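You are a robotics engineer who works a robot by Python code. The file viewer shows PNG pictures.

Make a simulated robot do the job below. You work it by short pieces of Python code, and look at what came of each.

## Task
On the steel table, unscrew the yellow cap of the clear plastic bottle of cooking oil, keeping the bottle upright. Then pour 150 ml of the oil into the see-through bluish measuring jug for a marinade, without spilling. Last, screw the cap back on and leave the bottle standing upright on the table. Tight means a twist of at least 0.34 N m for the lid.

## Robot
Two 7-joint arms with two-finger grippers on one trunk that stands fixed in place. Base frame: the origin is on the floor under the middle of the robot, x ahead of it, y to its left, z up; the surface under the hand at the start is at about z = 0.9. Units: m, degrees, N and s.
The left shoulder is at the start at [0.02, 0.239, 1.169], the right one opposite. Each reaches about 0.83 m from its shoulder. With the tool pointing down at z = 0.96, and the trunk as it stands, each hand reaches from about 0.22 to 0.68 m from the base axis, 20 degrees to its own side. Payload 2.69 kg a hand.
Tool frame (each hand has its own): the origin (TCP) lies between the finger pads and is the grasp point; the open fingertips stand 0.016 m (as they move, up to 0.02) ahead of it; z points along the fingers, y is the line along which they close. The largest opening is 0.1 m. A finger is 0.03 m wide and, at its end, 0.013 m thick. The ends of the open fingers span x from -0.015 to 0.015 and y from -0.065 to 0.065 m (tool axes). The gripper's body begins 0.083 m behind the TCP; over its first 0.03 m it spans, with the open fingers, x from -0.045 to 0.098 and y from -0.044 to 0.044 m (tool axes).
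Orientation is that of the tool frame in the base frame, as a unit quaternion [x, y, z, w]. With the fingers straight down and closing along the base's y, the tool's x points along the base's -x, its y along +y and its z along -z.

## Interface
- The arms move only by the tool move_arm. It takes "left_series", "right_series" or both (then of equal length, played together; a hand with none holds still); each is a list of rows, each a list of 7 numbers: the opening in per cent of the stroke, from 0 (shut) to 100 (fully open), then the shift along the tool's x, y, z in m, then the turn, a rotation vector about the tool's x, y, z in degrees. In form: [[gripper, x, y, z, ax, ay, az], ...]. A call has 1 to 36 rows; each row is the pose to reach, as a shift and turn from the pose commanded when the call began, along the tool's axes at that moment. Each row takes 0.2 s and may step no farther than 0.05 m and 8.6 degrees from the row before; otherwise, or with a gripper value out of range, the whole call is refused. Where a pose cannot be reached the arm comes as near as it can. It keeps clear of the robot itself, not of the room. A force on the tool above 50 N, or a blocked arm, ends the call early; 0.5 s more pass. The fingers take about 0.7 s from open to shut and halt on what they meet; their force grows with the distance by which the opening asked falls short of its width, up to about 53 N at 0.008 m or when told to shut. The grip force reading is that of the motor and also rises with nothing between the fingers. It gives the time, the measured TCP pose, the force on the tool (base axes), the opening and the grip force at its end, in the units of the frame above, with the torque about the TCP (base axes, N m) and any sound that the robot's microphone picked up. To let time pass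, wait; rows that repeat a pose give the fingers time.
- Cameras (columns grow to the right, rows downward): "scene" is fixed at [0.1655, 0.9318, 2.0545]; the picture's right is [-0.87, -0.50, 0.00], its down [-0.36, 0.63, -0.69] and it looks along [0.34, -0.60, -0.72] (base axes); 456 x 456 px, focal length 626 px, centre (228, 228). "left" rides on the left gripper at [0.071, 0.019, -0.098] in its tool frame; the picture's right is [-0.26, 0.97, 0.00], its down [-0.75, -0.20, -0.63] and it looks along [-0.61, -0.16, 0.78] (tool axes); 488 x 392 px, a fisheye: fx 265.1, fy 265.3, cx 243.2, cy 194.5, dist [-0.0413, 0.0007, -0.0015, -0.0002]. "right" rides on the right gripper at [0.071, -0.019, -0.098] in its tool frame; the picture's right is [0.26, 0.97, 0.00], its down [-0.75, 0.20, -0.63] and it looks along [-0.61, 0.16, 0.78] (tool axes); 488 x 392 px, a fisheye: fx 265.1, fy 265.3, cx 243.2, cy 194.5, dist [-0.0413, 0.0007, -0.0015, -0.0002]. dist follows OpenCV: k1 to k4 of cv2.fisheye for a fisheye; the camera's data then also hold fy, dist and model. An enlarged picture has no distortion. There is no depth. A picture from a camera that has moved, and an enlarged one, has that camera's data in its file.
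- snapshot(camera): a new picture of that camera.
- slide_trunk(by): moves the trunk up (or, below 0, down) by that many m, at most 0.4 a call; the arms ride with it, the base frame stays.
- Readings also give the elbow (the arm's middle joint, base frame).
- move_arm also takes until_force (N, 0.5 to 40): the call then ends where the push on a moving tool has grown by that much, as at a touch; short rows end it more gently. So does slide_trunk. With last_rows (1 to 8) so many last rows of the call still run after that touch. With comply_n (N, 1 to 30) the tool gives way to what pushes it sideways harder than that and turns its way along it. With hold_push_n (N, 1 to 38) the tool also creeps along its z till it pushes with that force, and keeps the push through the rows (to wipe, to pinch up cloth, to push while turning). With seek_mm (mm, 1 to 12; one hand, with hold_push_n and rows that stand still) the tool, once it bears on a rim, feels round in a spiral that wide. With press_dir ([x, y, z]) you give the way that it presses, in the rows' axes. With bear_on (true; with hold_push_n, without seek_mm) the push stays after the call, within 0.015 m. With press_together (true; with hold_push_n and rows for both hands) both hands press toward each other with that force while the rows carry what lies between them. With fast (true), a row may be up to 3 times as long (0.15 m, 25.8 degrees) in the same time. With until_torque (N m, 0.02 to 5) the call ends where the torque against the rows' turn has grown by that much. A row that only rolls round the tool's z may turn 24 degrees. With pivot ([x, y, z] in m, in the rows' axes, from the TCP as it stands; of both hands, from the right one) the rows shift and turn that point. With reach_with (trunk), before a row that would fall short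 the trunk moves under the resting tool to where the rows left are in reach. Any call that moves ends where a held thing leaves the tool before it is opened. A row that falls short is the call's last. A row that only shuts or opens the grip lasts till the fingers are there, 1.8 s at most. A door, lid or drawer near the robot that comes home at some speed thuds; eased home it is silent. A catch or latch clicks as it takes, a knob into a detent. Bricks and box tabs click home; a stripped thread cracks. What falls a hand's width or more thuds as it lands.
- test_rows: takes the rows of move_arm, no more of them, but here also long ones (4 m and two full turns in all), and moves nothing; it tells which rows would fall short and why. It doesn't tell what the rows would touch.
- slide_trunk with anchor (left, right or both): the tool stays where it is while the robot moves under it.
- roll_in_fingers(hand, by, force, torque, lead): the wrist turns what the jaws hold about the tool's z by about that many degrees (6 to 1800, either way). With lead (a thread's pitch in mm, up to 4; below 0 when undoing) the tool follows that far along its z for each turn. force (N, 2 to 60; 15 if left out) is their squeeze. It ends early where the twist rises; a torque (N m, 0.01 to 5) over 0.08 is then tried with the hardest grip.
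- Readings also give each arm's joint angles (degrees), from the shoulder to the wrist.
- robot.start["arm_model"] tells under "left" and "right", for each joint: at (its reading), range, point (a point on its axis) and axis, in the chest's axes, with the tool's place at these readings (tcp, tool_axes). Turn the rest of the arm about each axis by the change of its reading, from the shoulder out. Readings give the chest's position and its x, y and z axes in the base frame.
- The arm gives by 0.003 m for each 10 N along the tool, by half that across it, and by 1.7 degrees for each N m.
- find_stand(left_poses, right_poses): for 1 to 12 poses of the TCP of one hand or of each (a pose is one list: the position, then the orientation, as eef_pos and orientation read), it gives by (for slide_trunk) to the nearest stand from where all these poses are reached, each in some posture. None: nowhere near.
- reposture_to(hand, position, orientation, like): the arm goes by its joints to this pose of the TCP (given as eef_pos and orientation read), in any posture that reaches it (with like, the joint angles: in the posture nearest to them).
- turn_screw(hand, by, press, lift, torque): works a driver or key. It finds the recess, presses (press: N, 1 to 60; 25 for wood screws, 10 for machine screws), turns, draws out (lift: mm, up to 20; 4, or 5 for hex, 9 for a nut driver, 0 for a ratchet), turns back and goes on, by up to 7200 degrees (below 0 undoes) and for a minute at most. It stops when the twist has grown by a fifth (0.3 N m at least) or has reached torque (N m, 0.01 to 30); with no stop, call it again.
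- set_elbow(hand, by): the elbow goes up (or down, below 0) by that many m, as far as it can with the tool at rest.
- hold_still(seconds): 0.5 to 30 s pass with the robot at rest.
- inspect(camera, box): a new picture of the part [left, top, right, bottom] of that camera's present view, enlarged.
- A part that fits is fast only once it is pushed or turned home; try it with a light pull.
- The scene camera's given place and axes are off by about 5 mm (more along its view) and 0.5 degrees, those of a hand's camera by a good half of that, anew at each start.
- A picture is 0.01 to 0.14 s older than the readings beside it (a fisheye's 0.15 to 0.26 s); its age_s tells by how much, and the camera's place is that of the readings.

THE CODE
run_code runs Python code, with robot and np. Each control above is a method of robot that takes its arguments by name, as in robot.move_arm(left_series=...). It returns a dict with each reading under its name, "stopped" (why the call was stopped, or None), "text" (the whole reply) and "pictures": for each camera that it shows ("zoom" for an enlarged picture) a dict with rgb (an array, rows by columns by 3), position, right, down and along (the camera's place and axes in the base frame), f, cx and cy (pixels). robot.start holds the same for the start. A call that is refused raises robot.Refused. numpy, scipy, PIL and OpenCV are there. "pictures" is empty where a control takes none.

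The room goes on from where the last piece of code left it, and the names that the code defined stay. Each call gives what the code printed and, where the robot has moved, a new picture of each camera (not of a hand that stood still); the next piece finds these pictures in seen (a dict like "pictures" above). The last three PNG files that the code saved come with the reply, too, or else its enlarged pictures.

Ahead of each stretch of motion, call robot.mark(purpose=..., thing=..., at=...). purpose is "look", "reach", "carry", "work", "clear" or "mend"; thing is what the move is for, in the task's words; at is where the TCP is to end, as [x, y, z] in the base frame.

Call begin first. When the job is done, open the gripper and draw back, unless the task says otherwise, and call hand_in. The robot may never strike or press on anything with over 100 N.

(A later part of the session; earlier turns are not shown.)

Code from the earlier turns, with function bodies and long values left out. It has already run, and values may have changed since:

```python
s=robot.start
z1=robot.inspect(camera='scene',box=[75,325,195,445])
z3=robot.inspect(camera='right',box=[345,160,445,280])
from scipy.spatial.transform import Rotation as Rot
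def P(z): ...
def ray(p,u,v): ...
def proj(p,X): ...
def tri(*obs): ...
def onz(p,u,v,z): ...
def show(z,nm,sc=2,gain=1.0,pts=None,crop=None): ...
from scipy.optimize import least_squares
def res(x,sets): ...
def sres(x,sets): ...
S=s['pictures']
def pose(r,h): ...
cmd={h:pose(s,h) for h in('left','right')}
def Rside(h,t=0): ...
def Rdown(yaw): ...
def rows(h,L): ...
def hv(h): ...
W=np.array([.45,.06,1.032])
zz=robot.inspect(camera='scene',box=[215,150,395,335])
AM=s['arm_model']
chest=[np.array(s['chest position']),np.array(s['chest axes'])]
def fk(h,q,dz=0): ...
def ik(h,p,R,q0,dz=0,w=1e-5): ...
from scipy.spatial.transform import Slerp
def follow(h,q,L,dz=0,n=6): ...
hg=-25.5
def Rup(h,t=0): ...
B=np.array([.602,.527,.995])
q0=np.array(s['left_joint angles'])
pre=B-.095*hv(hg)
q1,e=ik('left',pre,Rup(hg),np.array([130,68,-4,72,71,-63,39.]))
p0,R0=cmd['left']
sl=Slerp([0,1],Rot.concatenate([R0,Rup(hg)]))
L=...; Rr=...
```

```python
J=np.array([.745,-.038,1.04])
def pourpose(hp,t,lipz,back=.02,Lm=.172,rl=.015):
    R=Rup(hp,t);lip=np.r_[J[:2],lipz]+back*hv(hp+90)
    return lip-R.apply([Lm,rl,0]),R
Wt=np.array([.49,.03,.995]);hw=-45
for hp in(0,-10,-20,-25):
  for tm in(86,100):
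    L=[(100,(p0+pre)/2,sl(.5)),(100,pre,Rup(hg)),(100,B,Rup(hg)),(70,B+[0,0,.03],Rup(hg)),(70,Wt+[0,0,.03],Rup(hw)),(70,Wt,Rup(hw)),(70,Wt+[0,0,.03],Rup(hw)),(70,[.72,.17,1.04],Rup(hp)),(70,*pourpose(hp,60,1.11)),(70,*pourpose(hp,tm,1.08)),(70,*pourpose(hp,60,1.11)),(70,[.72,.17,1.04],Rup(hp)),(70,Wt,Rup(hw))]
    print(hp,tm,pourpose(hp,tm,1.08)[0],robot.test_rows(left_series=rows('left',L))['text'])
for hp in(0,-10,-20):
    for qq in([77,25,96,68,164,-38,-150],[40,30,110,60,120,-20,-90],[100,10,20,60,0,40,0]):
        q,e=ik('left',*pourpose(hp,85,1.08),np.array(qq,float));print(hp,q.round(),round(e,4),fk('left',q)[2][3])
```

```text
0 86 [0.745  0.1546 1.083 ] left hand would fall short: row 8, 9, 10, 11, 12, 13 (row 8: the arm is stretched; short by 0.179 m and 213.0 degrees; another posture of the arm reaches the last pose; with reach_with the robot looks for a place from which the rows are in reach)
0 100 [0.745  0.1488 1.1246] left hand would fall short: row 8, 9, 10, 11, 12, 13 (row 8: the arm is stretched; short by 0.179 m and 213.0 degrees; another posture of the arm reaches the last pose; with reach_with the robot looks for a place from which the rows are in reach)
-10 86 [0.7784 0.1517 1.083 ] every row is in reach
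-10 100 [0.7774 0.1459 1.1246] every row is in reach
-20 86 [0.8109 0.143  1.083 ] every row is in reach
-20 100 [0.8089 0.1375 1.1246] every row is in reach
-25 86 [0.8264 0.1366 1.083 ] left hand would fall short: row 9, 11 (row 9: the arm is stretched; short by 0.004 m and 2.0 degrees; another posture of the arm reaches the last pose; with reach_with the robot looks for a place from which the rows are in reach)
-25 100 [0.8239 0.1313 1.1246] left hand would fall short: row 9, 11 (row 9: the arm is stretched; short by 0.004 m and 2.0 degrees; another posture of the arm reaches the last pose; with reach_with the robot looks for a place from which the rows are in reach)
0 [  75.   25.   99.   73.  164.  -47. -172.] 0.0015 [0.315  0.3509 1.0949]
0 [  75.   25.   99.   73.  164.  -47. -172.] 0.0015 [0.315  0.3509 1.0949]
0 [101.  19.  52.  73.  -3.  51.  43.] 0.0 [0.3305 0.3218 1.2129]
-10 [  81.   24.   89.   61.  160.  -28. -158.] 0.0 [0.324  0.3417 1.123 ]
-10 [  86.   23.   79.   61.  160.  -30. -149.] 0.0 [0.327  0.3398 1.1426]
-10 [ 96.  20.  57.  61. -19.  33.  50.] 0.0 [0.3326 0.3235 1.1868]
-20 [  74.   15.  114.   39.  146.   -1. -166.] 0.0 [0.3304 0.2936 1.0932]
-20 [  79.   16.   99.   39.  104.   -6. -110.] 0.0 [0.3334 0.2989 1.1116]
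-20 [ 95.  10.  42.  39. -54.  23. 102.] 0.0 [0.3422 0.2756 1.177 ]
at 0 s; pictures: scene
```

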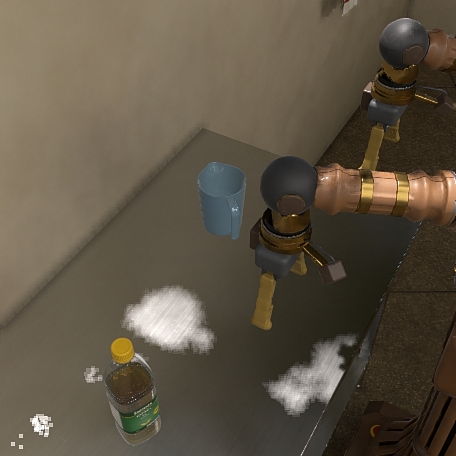

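```python
B=np.array([.602,.527,1.028])
off=np.array(s['left_eef_pos'])-fk('left',q0)[0]
gp=np.array([[x,y,z] for x in(-.015,.015) for y in(-.065,.065) for z in(.02,-.04)]+[[.098,.02,-.083],[.098,.02,-.113],[0,0,-.083]])
def dbot(X):
    r=np.maximum(np.hypot(X[:,0]-B[0],X[:,1]-B[1])-.045,0);z=np.maximum(X[:,2]-1.175,0);return np.hypot(r,z).min()
for e_ in ([.49,.56,1.30],[.47,.56,1.25],[.46,.55,1.2],[.45,.5,1.2],[.45,.55,1.13],[.5,.575,1.08]):
    qa,e=ik('left',np.array(e_)-off,Rside(hg),np.array([135,55,-10,75,-105,60,35.]))
    pts=[fk('left',q0+(qa-q0)*a) for a in np.linspace(0,1,21)]
    print(e_,qa.round(),round(e,4),'min d',round(min(dbot(p+off+R.apply(gp)) for p,R,_ in pts),3),[(p+off).round(2).tolist() for p,R,_ in pts[::4]])
pre=B-.095*hv(hg);Wt=np.array([.49,.03,1.028])
L=[(100,pre,Rside(hg)),(100,B,Rside(hg)),(70,Wt+[0,0,.03],Rside(-45)),(70,Wt,Rside(-45)),(70,[.7,.14,1.07],Rside(-5)),(70,[.755,.11,1.06],Rside(-5,60)),(70,[.758,.12,1.08],Rside(-5,88))]
follow('left',qa,L)
```

```text
[0.49, 0.56, 1.3] [ 170.   37.  -43.   82. -101.   71.   64.] 0.0 min d 0.126 [[0.38, 0.41, 1.33], [0.42, 0.57, 1.33], [0.46, 0.67, 1.36], [0.5, 0.7, 1.39], [0.53, 0.65, 1.36], [0.49, 0.56, 1.3]]
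[0.47, 0.56, 1.25] [170.  39. -47.  89. -99.  73.  55.] 0.0 min d 0.092 [[0.38, 0.41, 1.33], [0.42, 0.57, 1.32], [0.45, 0.68, 1.34], [0.49, 0.71, 1.34], [0.51, 0.66, 1.31], [0.47, 0.56, 1.25]]
[0.46, 0.55, 1.2] [170.  42. -48.  95. -99.  73.  46.] 0.0 min d 0.059 [[0.38, 0.41, 1.33], [0.41, 0.57, 1.31], [0.44, 0.68, 1.31], [0.48, 0.71, 1.29], [0.5, 0.65, 1.25], [0.46, 0.55, 1.2]]
[0.45, 0.5, 1.2] [170.  35. -49. 107. -92.  74.  39.] 0.0 min d 0.049 [[0.38, 0.41, 1.33], [0.41, 0.56, 1.3], [0.44, 0.66, 1.29], [0.48, 0.68, 1.27], [0.5, 0.61, 1.23], [0.45, 0.5, 1.2]]
[0.45, 0.55, 1.13] [164.  48. -48.  96. -98.  75.  36.] 0.0 min d 0.051 [[0.38, 0.41, 1.33], [0.42, 0.57, 1.29], [0.45, 0.69, 1.27], [0.49, 0.72, 1.23], [0.5, 0.66, 1.18], [0.45, 0.55, 1.13]]
[0.5, 0.575, 1.08] [ 150.   60.  -30.   81. -103.   69.   40.] 0.0 min d 0.016 [[0.38, 0.41, 1.33], [0.44, 0.57, 1.28], [0.49, 0.68, 1.25], [0.54, 0.71, 1.2], [0.56, 0.67, 1.14], [0.5, 0.58, 1.08]]
[0.516 0.568 1.028] [ 126.   62.   -9.   71. -100.   69.   37.] 0.0 elbow [0.156 0.526 1.233]
[0.602 0.527 1.028] [111.  52.   4.  61. -92.  65.  40.] 0.0 elbow [0.219 0.491 1.214]
[0.49  0.03  1.058] [121.  21.  28. 123. -42.  64. -23.] 0.0 elbow [0.298 0.339 1.304]
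[0.49  0.03  1.028] [116.  20.  27. 120. -44.  67. -24.] 0.0 elbow [0.31  0.333 1.279]
[0.7  0.14 1.07] [113.  13.  31.  87.  -3.  58. -31.] 0.0 elbow [0.323 0.295 1.272]
[0.755 0.11  1.06 ] [110.  -8.   9.  66.   8.  47. -71.] 0.0 elbow [0.33  0.19  1.252]
[0.758 0.12  1.08 ] [113. -14.  -2.  67.  10.  44. -88.] 0.0 elbow [0.321 0.164 1.266]
at 0 s; pictures: none, as the robot has not moved
```

```python
e_=np.array([.44,.585,1.16])
qa,e=ik('left',e_-off,Rside(hg),np.array([135,55,-10,75,-105,60,35.]))
pts=[fk('left',q0+(qa-q0)*a) for a in np.linspace(0,1,21)]
print(qa.round(),min(dbot(p+off+R.apply(gp)) for p,R,_ in pts))
robot.mark(purpose='reach',thing='bottle of cooking oil',at=B.tolist())
r=robot.reposture_to(hand='left',position=e_.tolist(),orientation=Rside(hg).as_quat().tolist(),like=qa.tolist())
print(r['text'])
cmd['left']=(e_,Rside(hg))
```

```text
[ 166.   48.  -51.   89. -100.   79.   44.] 0.07819801355377363
time: 5.5
left_eef_pos: [0.441, 0.5848, 1.1596]
left_orientation: [0.155, 0.69, -0.156, 0.69]
left_ft_force: [0.3, 0.5, 0.3]
left_torque: [-0.02, -0.02, 0.01]
left_grip_width: 0.1
left_grasp_force: 0.0
left_joint angles: [161.4, 46.1, -51.1, 89.0, -95.8, 82.5, 42.9]
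left_elbow: [0.1042, 0.4875, 1.3579]
right_eef_pos: [0.3605, 0.0664, 1.3629]
right_orientation: [0.002, 1.0, -0.001, -0.001]
right_ft_force: [-0.2, 0.5, -0.3]
right_torque: [0.01, -0.02, 0.03]
right_grip_width: 0.1001
right_grasp_force: 0.1
right_joint angles: [160.7, -18.2, 40.7, 43.7, -0.3, -109.5, 43.9]
right_elbow: [0.14, -0.121, 1.4424]
trunk travel left (down, up): [-0.395, 0.295]
chest position: [0.0203, -0.0001, 1.1689]
chest axes: [[0.9999, 0.0, -0.0171], [0.0, 1.0, -0.0001], [0.0171, 0.0001, 0.9999]]
at 6 s; pictures: scene, left
```

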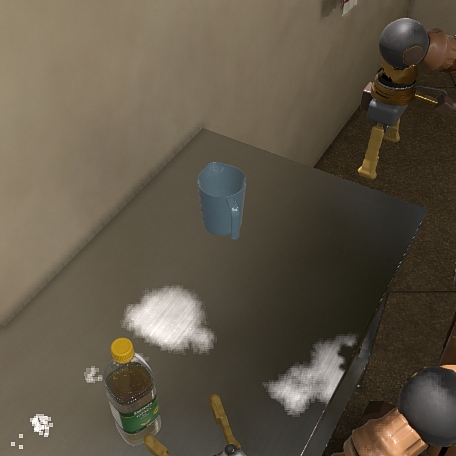

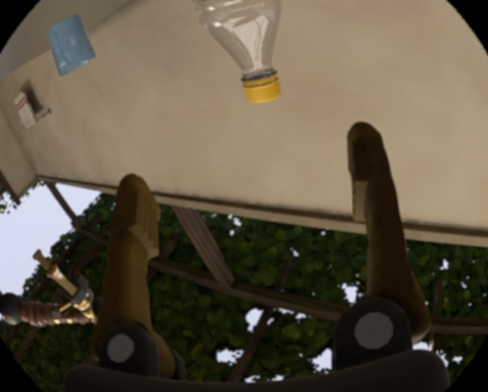

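```python
y1=robot.inspect(camera='left',box=[220,45,300,125])
y2=robot.inspect(camera='left',box=[35,5,115,85])
y3=robot.inspect(camera='left',box=[180,0,310,130])
def circ(c,r,n=36): return np.array([[c[0]+r*np.cos(a),c[1]+r*np.sin(a),c[2]] for a in np.linspace(0,2*np.pi,n,endpoint=False)])
def sq(c,a,th,n=4,m=60):
    t=np.linspace(0,2*np.pi,m,endpoint=False);r=a/(abs(np.cos(t))**n+abs(np.sin(t))**n)**(1/n);t=t+np.radians(th)
    return np.c_[c[0]+r*np.cos(t),c[1]+r*np.sin(t),np.full(m,c[2])]
show(y1,'a',2,1.3,pts=circ([.6013,.526,1.1718],.018))
show(y2,'b',2,1.5,pts=np.r_[circ([.7441,-.0369,1.0371],.059),circ([.7441,-.0369,.89],.049)])
show(y3,'c',2,1.3,pts=sq([.602,.527,1.07],.0375,64.5))
```

```text
at 6 s; pictures: a.png, b.png, c.png
```

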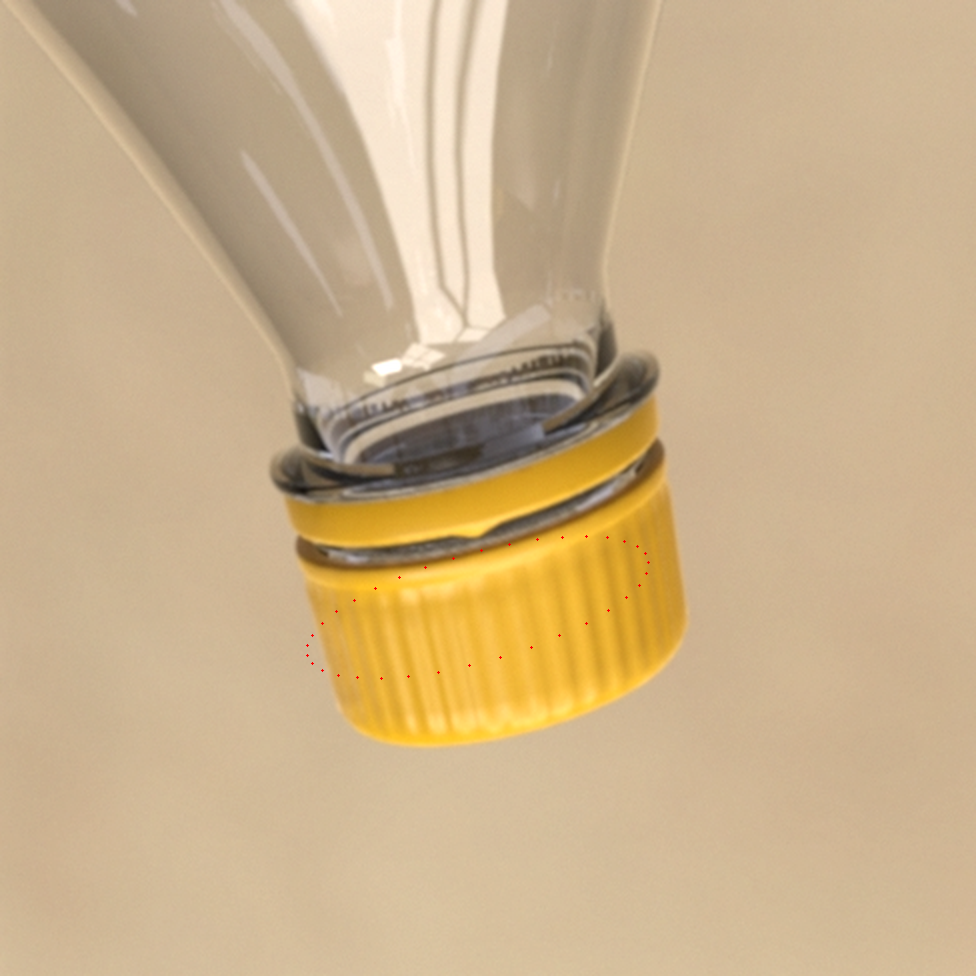

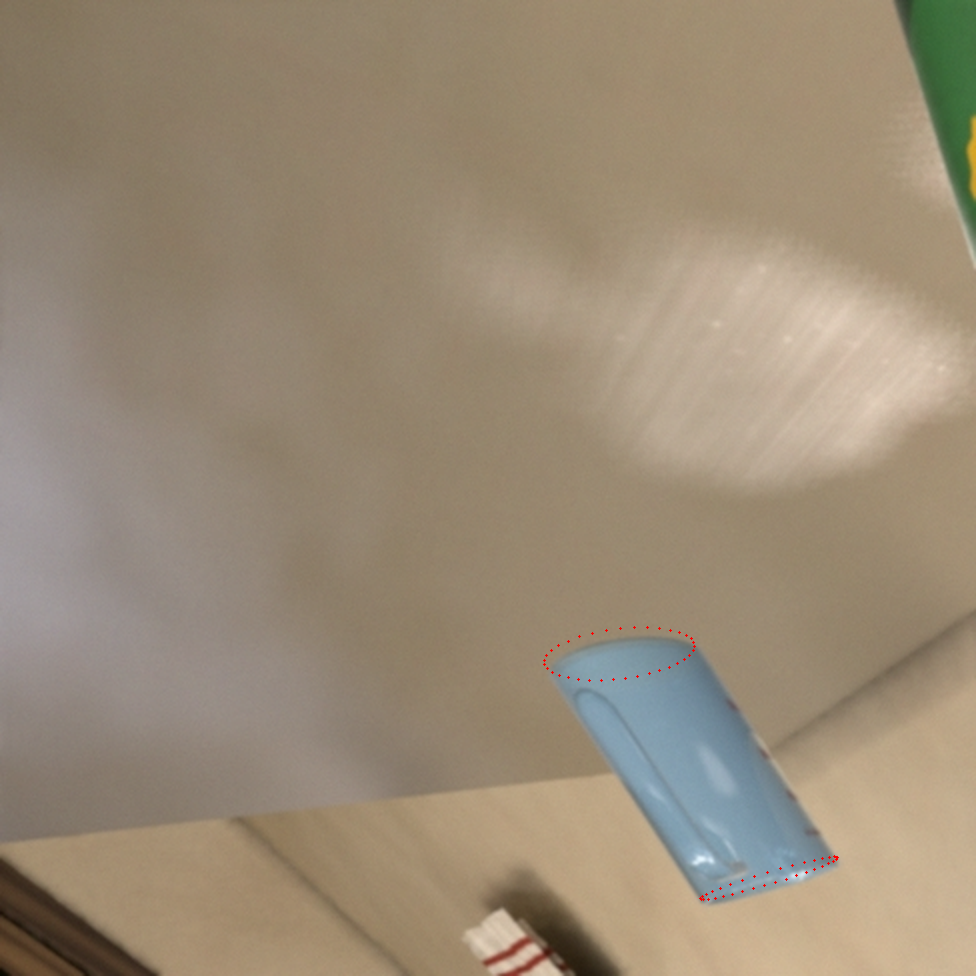

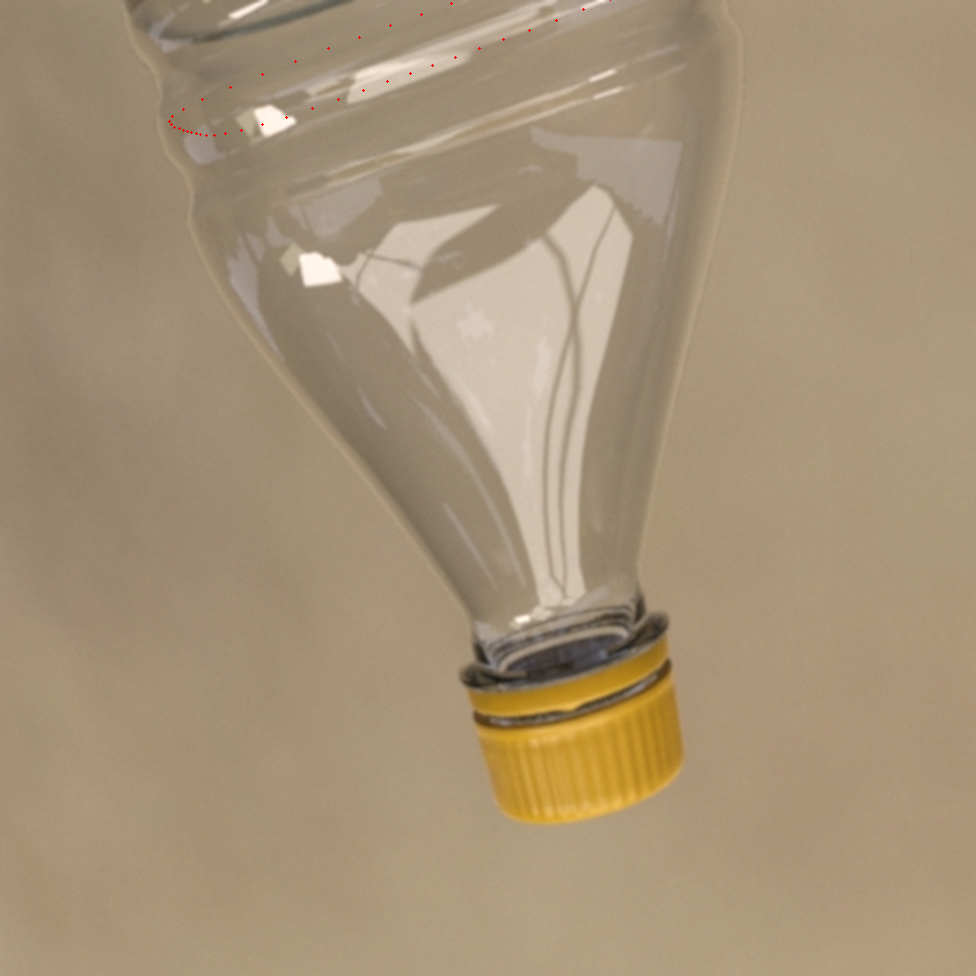

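```python
print(tri((z1,177,79),(z3,280,366),(y1,515/2,672/2)),tri((z3,280,366),(y1,515/2,672/2)))
from math import comb
def bez(pts,a):
    n=len(pts)-1;return sum(comb(n,i)*a**i*(1-a)**(n-i)*np.array(p,float) for i,p in enumerate(pts))
def ease(a): return .5-.5*np.cos(np.pi*a)
grip={'left':100,'right':100}
def path(h,ctrl,R1,n,g=None,start=None,ez=ease):
    p0,R0=start or cmd[h];sl=Slerp([0,1],Rot.concatenate([R0,R1]));g=grip[h] if g is None else g
    return [(g,bez([p0]+list(ctrl),ez(a)),sl(min(1,ez(a)))) for a in np.linspace(0,1,n+1)[1:]]
def brief(r,hs):
    print('t',r['time'],'stopped',r['stopped'],{k:v for k,v in r.items() if k not in s and k!='pictures'})
    for h in hs:
        p,R=pose(r,h)
        print(' ',h,p,'err mm',((p-cmd[h][0])*1e3).round(1),'deg',(R*cmd[h][1].inv()).as_rotvec(degrees=True).round(2),'F',r[h+'_ft_force'],'T',r[h+'_torque'],'w',r[h+'_grip_width'],r[h+'_grasp_force'],'q',r[h+'_joint angles'],'elb',r[h+'_elbow'])
def test(left=None,right=None):
    return robot.test_rows(**{h+'_series':rows(h,L) for h,L in(('left',left),('right',right)) if L})['text']
def go(left=None,right=None,quiet=False,check=True,**kw):
    D={h:L for h,L in(('left',left),('right',right)) if L}
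    if check:
        t=test(left,right)
        if 'every row' not in t: raise RuntimeError(t)
    r=robot.move_arm(**{h+'_series':rows(h,L) for h,L in D.items()},**kw)
    for h,L in D.items():
        cmd[h]=(np.array(L[-1][1],float),L[-1][2]);grip[h]=L[-1][0]
    if not quiet or r['stopped']: brief(r,D)
    if r['stopped']:
        for h in D: cmd[h]=pose(r,h)
    return r
B=np.array([.603,.5285,1.022])
Lp=path('left',[B-.15*hv(hg)+[0,0,.01],B-.12*hv(hg),B-.06*hv(hg),B],Rside(hg),14)
print([(Rside(hg).inv().apply(p-B)).round(3).tolist() for g,p,R in Lp])
robot.mark(purpose='reach',thing='bottle of cooking oil',at=B.tolist())
r=go(left=Lp)
```

```text
(array([0.6001, 0.5274, 1.1753]), [0.0009, 0.0042, 0.0039]) (array([0.5994, 0.5277, 1.1749]), [0.004, 0.004])
[[-0.132, -0.018, -0.17], [-0.114, -0.016, -0.167], [-0.09, -0.012, -0.161], [-0.064, -0.008, -0.153], [-0.041, -0.005, -0.141], [-0.023, -0.003, -0.126], [-0.011, -0.001, -0.108], [-0.005, -0.0, -0.087], [-0.002, -0.0, -0.066], [-0.0, -0.0, -0.044], [-0.0, -0.0, -0.026], [-0.0, -0.0, -0.012], [-0.0, -0.0, -0.003], [0.0, 0.0, 0.0]]
t 8.8 stopped None {"left joints allow a turn about the tool's z of": [270.0, -130.0]}
  left [0.6031 0.5276 1.0226] err mm [ 0.1 -0.9  0.6] deg [-0.18 -0.04  0.  ] F [1.1, 0.1, -0.3] T [-0.02, -0.02, 0.02] w 0.1 0.0 q [114.9, 48.0, -7.9, 65.7, -83.1, 71.9, 37.8] elb [0.2261, 0.4809, 1.2308]
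at 9 s; pictures: scene, left
```

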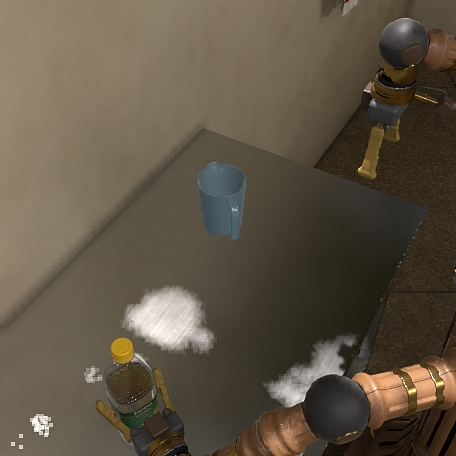

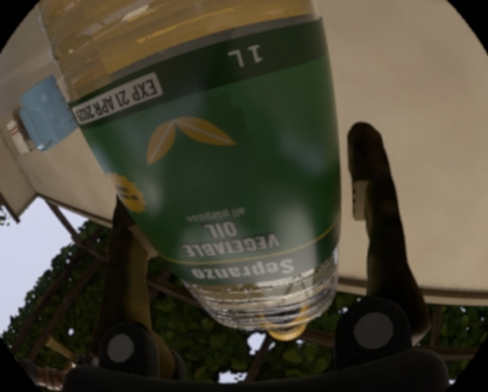

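```python
y4=robot.inspect(camera='scene',box=[75,330,195,450])
pl,Rl=pose(r,'left')
show(y4,'a',2,1.5,pts=np.r_[pl+Rl.apply([[x,y,z] for x in(-.015,.015) for y in(-.05,.05) for z in(.016,0,-.016)]),sq([pl[0],pl[1],1.028],.0375,64.5)])
show(seen['left'],'b',2,1.5,pts=np.r_[sq([pl[0],pl[1],1.028],.0375,64.5),sq([pl[0],pl[1],.95],.0375,64.5),circ([pl[0],pl[1],1.176],.018)])
```

```text
at 9 s; pictures: a.png, b.png
```

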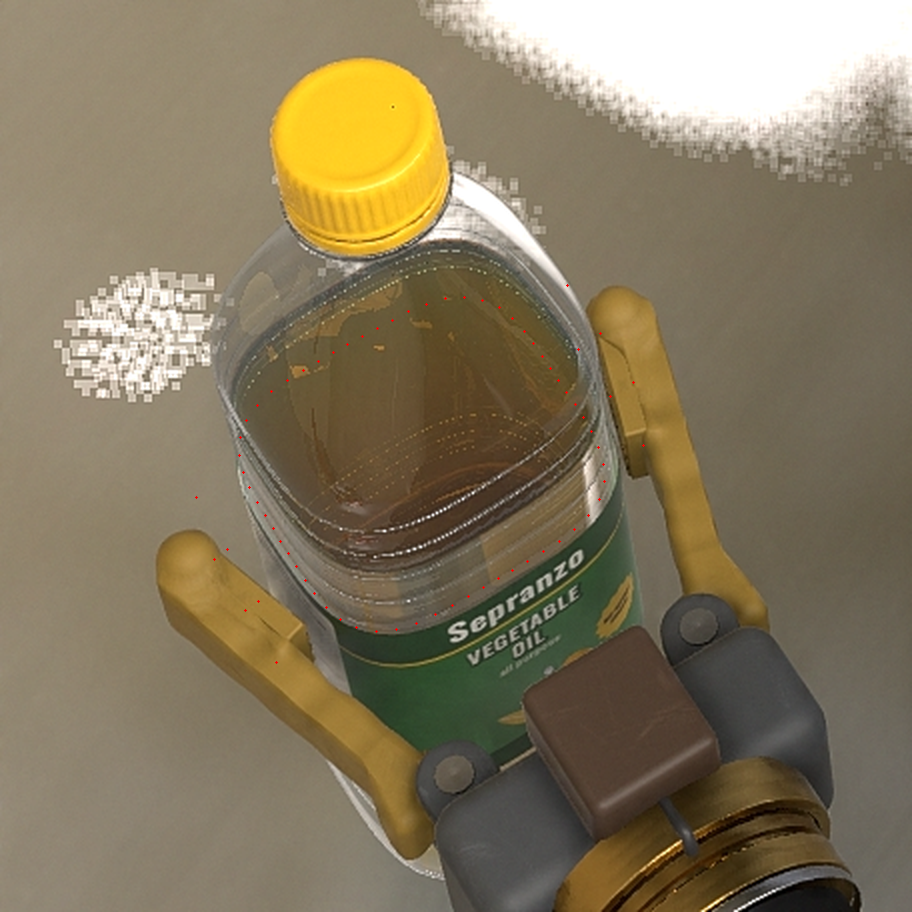

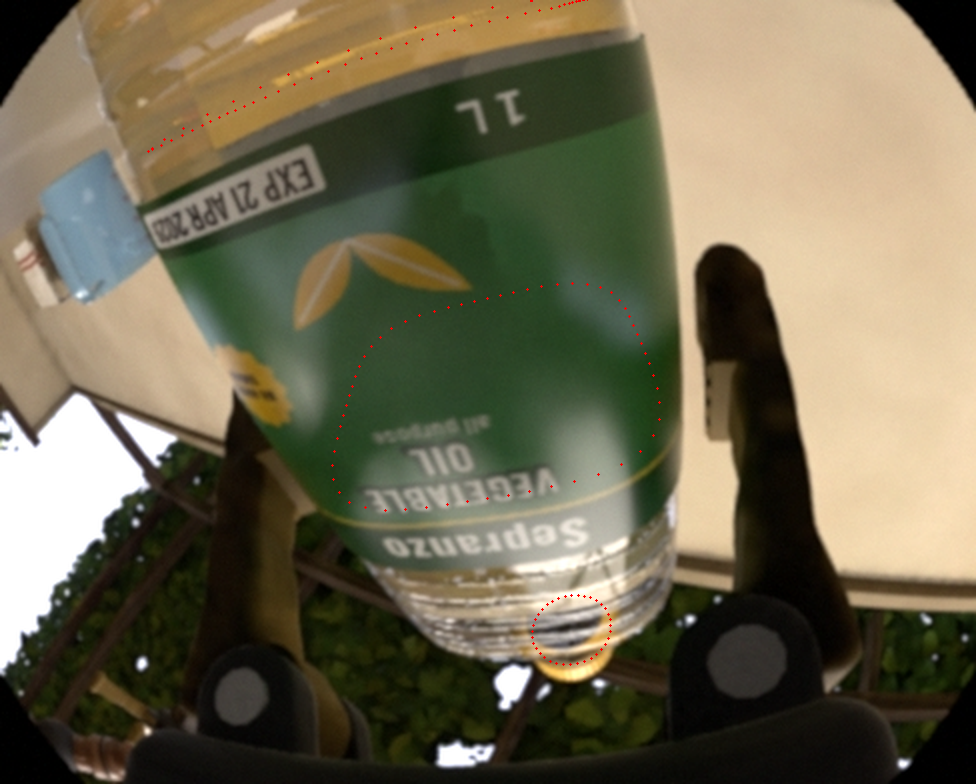

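```python
h0=robot.hold_still(seconds=1.5);print(h0['text'])
robot.mark(purpose='reach',thing='bottle of cooking oil',at=B.tolist())
r=go(left=[(g,B,Rside(hg)) for g in (88,79,74,69,69)])
print(r['text'])
```

```text
time: 10.3
left_eef_pos: [0.6034, 0.5275, 1.0225]
left_orientation: [0.154, 0.69, -0.156, 0.69]
left_ft_force: [1.0, 0.9, -0.4]
left_mean force: [0.03, -0.06, -0.2]
left_torque: [-0.03, 0.01, 0.02]
left_grip_width: 0.1
left_grasp_force: 0.1
left_joint angles: [114.9, 48.0, -7.9, 65.7, -83.0, 71.8, 37.8]
left_elbow: [0.2261, 0.4809, 1.2308]
right_eef_pos: [0.3607, 0.0665, 1.3629]
right_orientation: [0.002, 1.0, -0.001, -0.001]
right_ft_force: [-0.1, -0.7, -0.4]
right_mean force: [-0.2, -0.05, 0.05]
right_torque: [-0.01, 0.02, 0.01]
right_grip_width: 0.1001
right_grasp_force: 0.1
right_joint angles: [160.7, -18.2, 40.7, 43.6, -0.3, -109.6, 43.9]
right_elbow: [0.14, -0.121, 1.4424]
trunk travel left (down, up): [-0.395, 0.295]
chest position: [0.0199, -0.0003, 1.1677]
chest axes: [[0.9999, 0.0, -0.0173], [0.0, 1.0, -0.0001], [0.0173, 0.0001, 0.9999]]
t 12.0 stopped None {'left_mean force': [-1.21, -1.01, 0.1], 'right_mean force': [-0.04, -0.06, 0.07], "left joints allow a turn about the tool's z of": [270.0, -130.0]}
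  left [0.6029 0.5275 1.0229] err mm [-0.1 -1.   0.9] deg [-0.14  0.11 -0.16] F [-1.7, -1.1, -0.2] T [0.02, 0.01, 0.0] w 0.0859 51.7 q [114.9, 48.0, -8.0, 65.6, -83.2, 71.9, 38.1] elb [0.2261, 0.4809, 1.2308]
time: 12.0
left_eef_pos: [0.6029, 0.5275, 1.0229]
left_orientation: [0.156, 0.69, -0.158, 0.689]
left_ft_force: [-1.7, -1.1, -0.2]
left_mean force: [-1.21, -1.01, 0.1]
left_torque: [0.02, 0.01, 0.0]
left_grip_width: 0.0859
left_grasp_force: 51.7
left_joint angles: [114.9, 48.0, -8.0, 65.6, -83.2, 71.9, 38.1]
left_elbow: [0.2261, 0.4809, 1.2308]
right_eef_pos: [0.3605, 0.0663, 1.3629]
right_orientation: [0.002, 1.0, -0.001, -0.001]
right_ft_force: [-0.4, -0.9, -0.5]
right_mean force: [-0.04, -0.06, 0.07]
right_torque: [0.02, -0.01, -0.02]
right_grip_width: 0.1001
right_grasp_force: 0.1
right_joint angles: [160.7, -18.2, 40.7, 43.6, -0.3, -109.6, 43.9]
right_elbow: [0.14, -0.121, 1.4424]
left joints allow a turn about the tool's z of: [270.0, -130.0]
trunk travel left (down, up): [-0.395, 0.295]
chest position: [0.0196, -0.0004, 1.1677]
chest axes: [[0.9999, 0.0, -0.0171], [0.0, 1.0, 0.0], [0.0171, 0.0, 0.9999]]
at 12 s; pictures: scene, left
```

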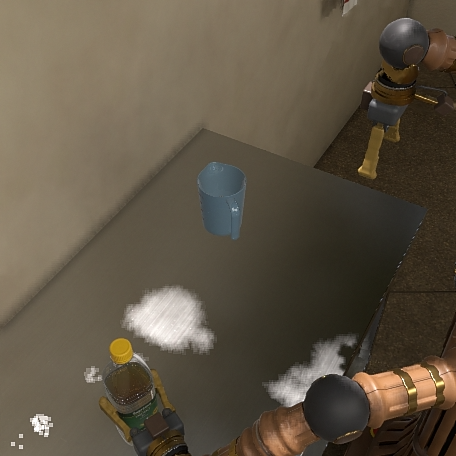

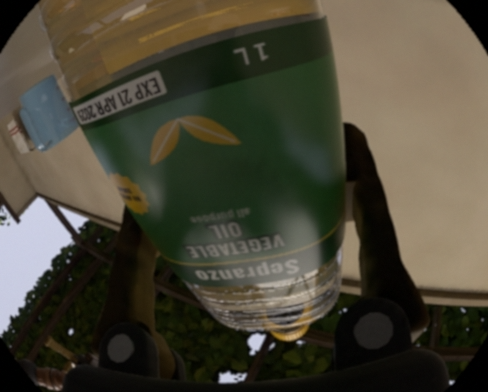

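```python
y5=robot.inspect(camera='scene',box=[75,330,195,450])
y6=robot.inspect(camera='scene',box=[92,372,172,452])
y7=robot.inspect(camera='right',box=[345,150,445,270])
show(y5,'a',2,1.5);show(y6,'b',2,1.5);show(y7,'c',2,1.5)
left_ref=seen['left']
```

```text
at 12 s; pictures: a.png, b.png, c.png
```

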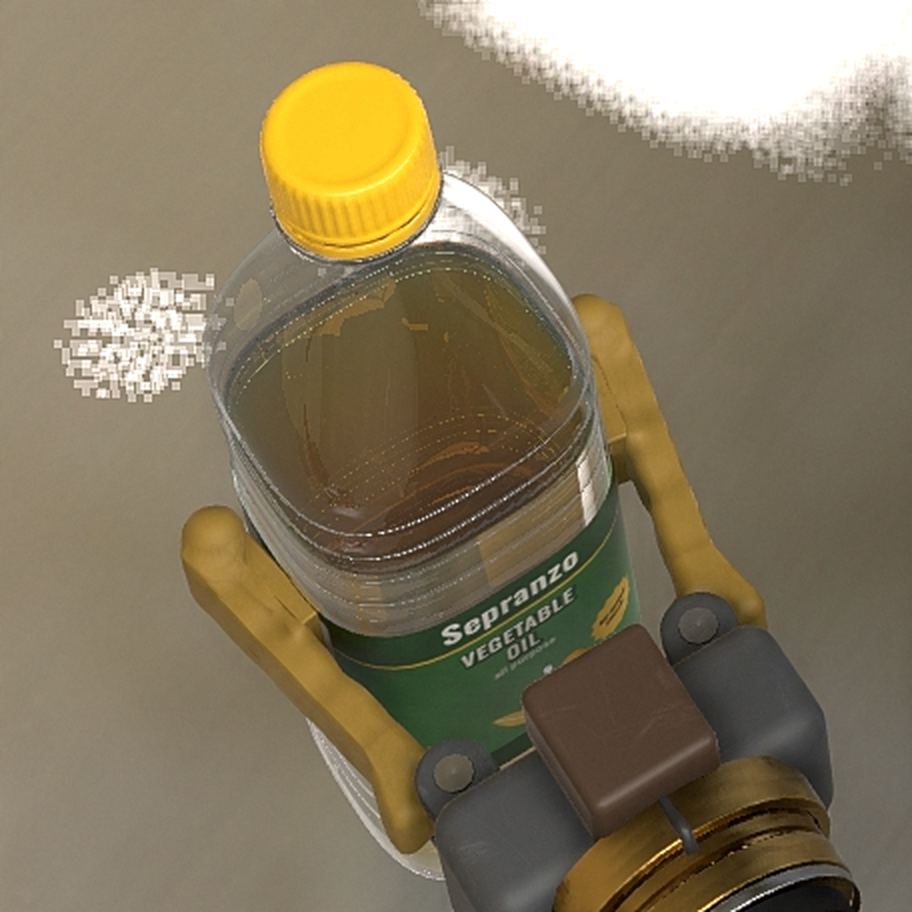

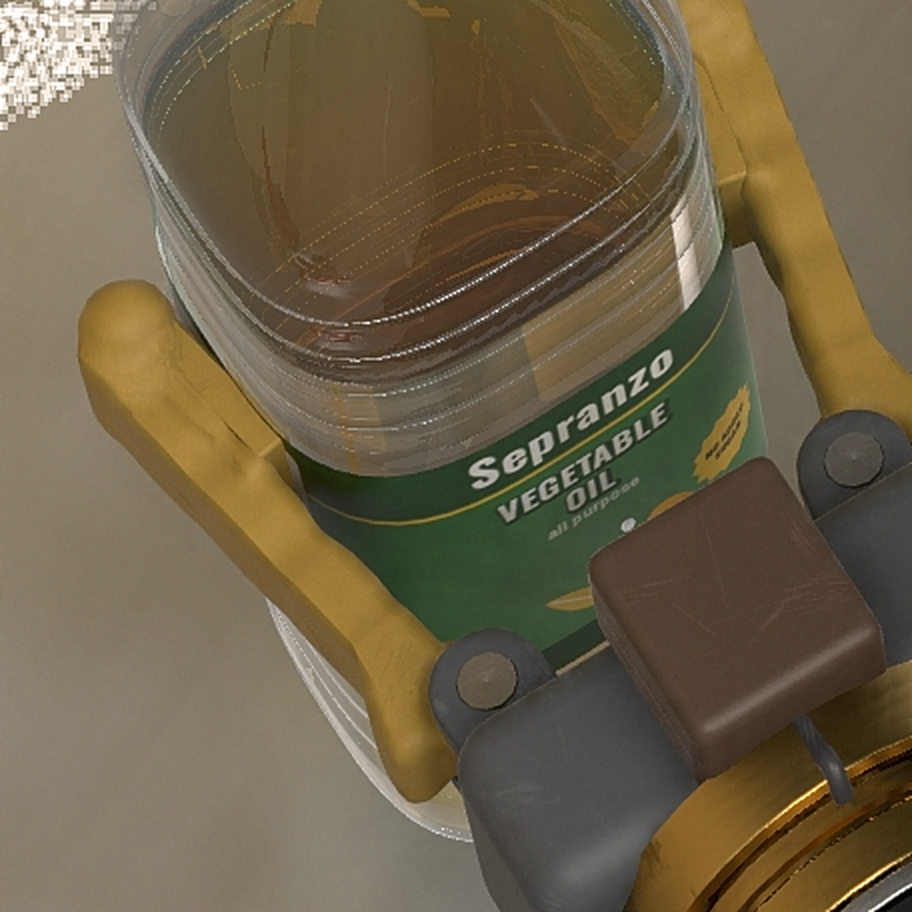

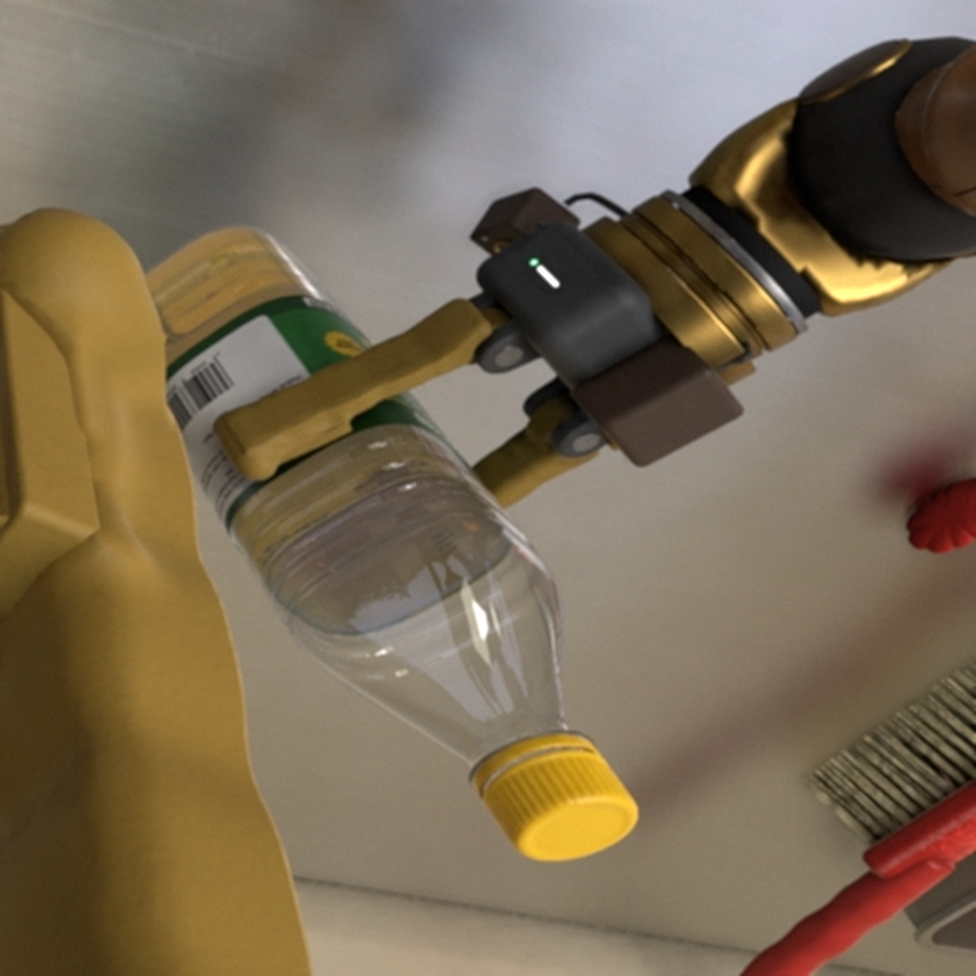

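```python
W=np.array([.49,.02,1.022]);hw=-45
n=22
Lp=path('left',[B+[0,0,.05],B*.7+W*.3+[0,0,.035],W*.85+B*.15+[0,0,.035],W+[0,0,.04],W],Rside(hw),n)
hov=np.r_[(W-.005*hv(hw))[:2],1.245]
Rp=path('right',[hov+[-.03,0,.08],hov],Rdown(0),n,g=65)
Rp=[(100-35*(i+1)/n,p,R) for i,(g,p,R) in enumerate(Rp)]
print(np.abs(np.diff([p for g,p,R in Lp],axis=0)).max(0),[round(p[2],3) for g,p,R in Lp])
print(test(Lp,Rp))
Lt=[Lp[10],Lp[-1],(69,W+[0,0,.03],Rside(hw)),(69,[.7,.14,1.07],Rside(-5)),(69,[.755,.11,1.06],Rside(-5,60)),(69,[.758,.13,1.08],Rside(-5,95)),(69,[.7,.14,1.07],Rside(-5)),(69,W,Rside(hw))]
print(test(Lt))
robot.mark(purpose='carry',thing='bottle of cooking oil',at=W.tolist())
r=go(Lp,Rp)
```

```text
[0.0129 0.0581 0.0061] [np.float64(1.023), np.float64(1.027), np.float64(1.032), np.float64(1.038), np.float64(1.044), np.float64(1.05), np.float64(1.054), np.float64(1.056), np.float64(1.058), np.float64(1.058), np.float64(1.058), np.float64(1.057), np.float64(1.055), np.float64(1.053), np.float64(1.05), np.float64(1.045), np.float64(1.041), np.float64(1.035), np.float64(1.03), np.float64(1.026), np.float64(1.023), np.float64(1.022)]
every row is in reach
every row is in reach
Traceback (most recent call last):
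  File "code17", line 13, in <module>
    r=go(Lp,Rp)
  File "code13", line 23, in go
    r=robot.move_arm(**{h+'_series':rows(h,L) for h,L in D.items()},**kw)
Refused: row 9 steps farther than a row can; nothing moved
at 12 s; pictures: scene
```

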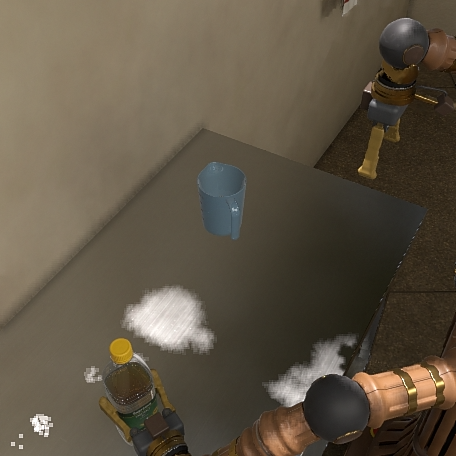

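```python
n=29
Lp=path('left',[B+[0,0,.05],B*.7+W*.3+[0,0,.035],W*.85+B*.15+[0,0,.035],W+[0,0,.04],W],Rside(hw),n)
Lp=[(g,p,Rside(hg+(hw-hg)*(B[1]-p[1])/(B[1]-W[1]))) for g,p,R in Lp]
Rp=path('right',[hov+[-.03,0,.08],hov],Rdown(0),n,g=65)
Rp=[(100-35*(i+1)/n,p,R) for i,(g,p,R) in enumerate(Rp)]
robot.mark(purpose='carry',thing='bottle of cooking oil',at=W.tolist())
r=go(Lp,Rp)
```

```text
t 17.7 stopped stopped in row 26 (left hand): the force on the tool passed its limit at 51 N (the readings are from after the stop); the commanded pose is now the measured one {"left joints allow a turn about the tool's z of": [90.0, -340.0], "right joints allow a turn about the tool's z of": [70.0, -220.0], 'stops so far': '1, the hardest at 51 N', 'stopped in row 26 (left hand)': 'the force on the tool passed its limit at 51 N (the readings are from after the stop); the commanded pose is now the measured one'}
  left [0.4927 0.0248 1.0543] err mm [ 2.7  4.8 32.3] deg [ 0.99 -1.2   0.18] F [-1.1, 1.6, -1.2] T [-0.01, 0.25, -0.03] w 0.0872 52.7 q [124.7, 13.2, 22.8, 125.9, -39.6, 72.0, -20.6] elb [0.2964, 0.3006, 1.3251]
  right [0.4809 0.026  1.2553] err mm [-5.6  2.5 10.3] deg [ 0.    0.   -0.23] F [-0.3, -1.0, -0.3] T [0.02, -0.03, -0.03] w 0.0699 0.0 q [144.8, -14.0, 36.6, 47.4, -11.3, -95.5, 36.4] elb [0.2182, -0.1445, 1.4061]
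at 18 s; hardest force stop 51 N; pictures: scene, right, left
```

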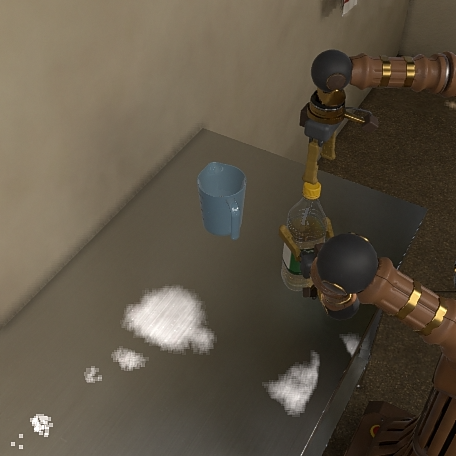

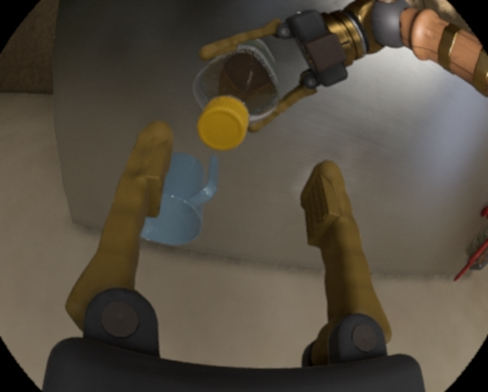

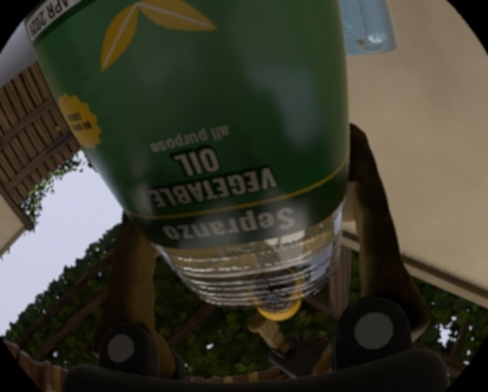

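```python
print(r['text'])
h1=robot.hold_still(seconds=2);brief(h1,['left'])
y8=robot.inspect(camera='scene',box=[255,175,385,305])
y9=robot.inspect(camera='right',box=[180,10,330,160])
y10=robot.snapshot(camera='left')
pl,Rl=pose(h1,'left')
show(y8,'a',2,1.5,pts=np.r_[sq([pl[0],pl[1],.9],.0375,hw),circ([pl[0],pl[1],1.176],.018)]);show(y9,'b',2,1.5,pts=np.r_[sq([pl[0],pl[1],.9],.0375,hw),circ([pl[0],pl[1],1.176],.018)]);show(y10,'c',2,1.5)
```

```text
time: 17.7
left_eef_pos: [0.4927, 0.0248, 1.0543]
left_orientation: [0.278, 0.649, -0.261, 0.658]
left_ft_force: [-1.1, 1.6, -1.2]
left_torque: [-0.01, 0.25, -0.03]
left_grip_width: 0.0872
left_grasp_force: 52.7
left_joint angles: [124.7, 13.2, 22.8, 125.9, -39.6, 72.0, -20.6]
left_elbow: [0.2964, 0.3006, 1.3251]
right_eef_pos: [0.4809, 0.026, 1.2553]
right_orientation: [0.002, 1.0, 0.0, 0.0]
right_ft_force: [-0.3, -1.0, -0.3]
right_torque: [0.02, -0.03, -0.03]
right_grip_width: 0.0699
right_grasp_force: 0.0
right_joint angles: [144.8, -14.0, 36.6, 47.4, -11.3, -95.5, 36.4]
right_elbow: [0.2182, -0.1445, 1.4061]
left joints allow a turn about the tool's z of: [90.0, -340.0]
right joints allow a turn about the tool's z of: [70.0, -220.0]
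trunk travel left (down, up): [-0.396, 0.294]
chest position: [0.0199, -0.0002, 1.1678]
chest axes: [[0.9999, 0.0, -0.0173], [0.0, 1.0, -0.0002], [0.0173, 0.0002, 0.9999]]
stops so far: 1, the hardest at 51 N
stopped in row 26 (left hand): the force on the tool passed its limit at 51 N (the readings are from after the stop); the commanded pose is now the measured one
t 19.7 stopped None {'left_mean force': [-1.18, -0.14, -3.95], 'right_mean force': [-0.03, 0.07, -0.06], 'stops so far': '1, the hardest at 51 N'}
  left [0.4939 0.025  1.0527] err mm [ 1.2  0.2 -1.6] deg [-0.38 -0.28  0.1 ] F [-1.0, 0.0, -4.6] T [-0.19, 0.14, -0.03] w 0.0872 52.9 q [124.2, 13.3, 22.8, 125.6, -39.9, 72.6, -20.7] elb [0.2975, 0.3005, 1.326]
at 20 s; pictures: scene, left, a.png, b.png, c.png
```

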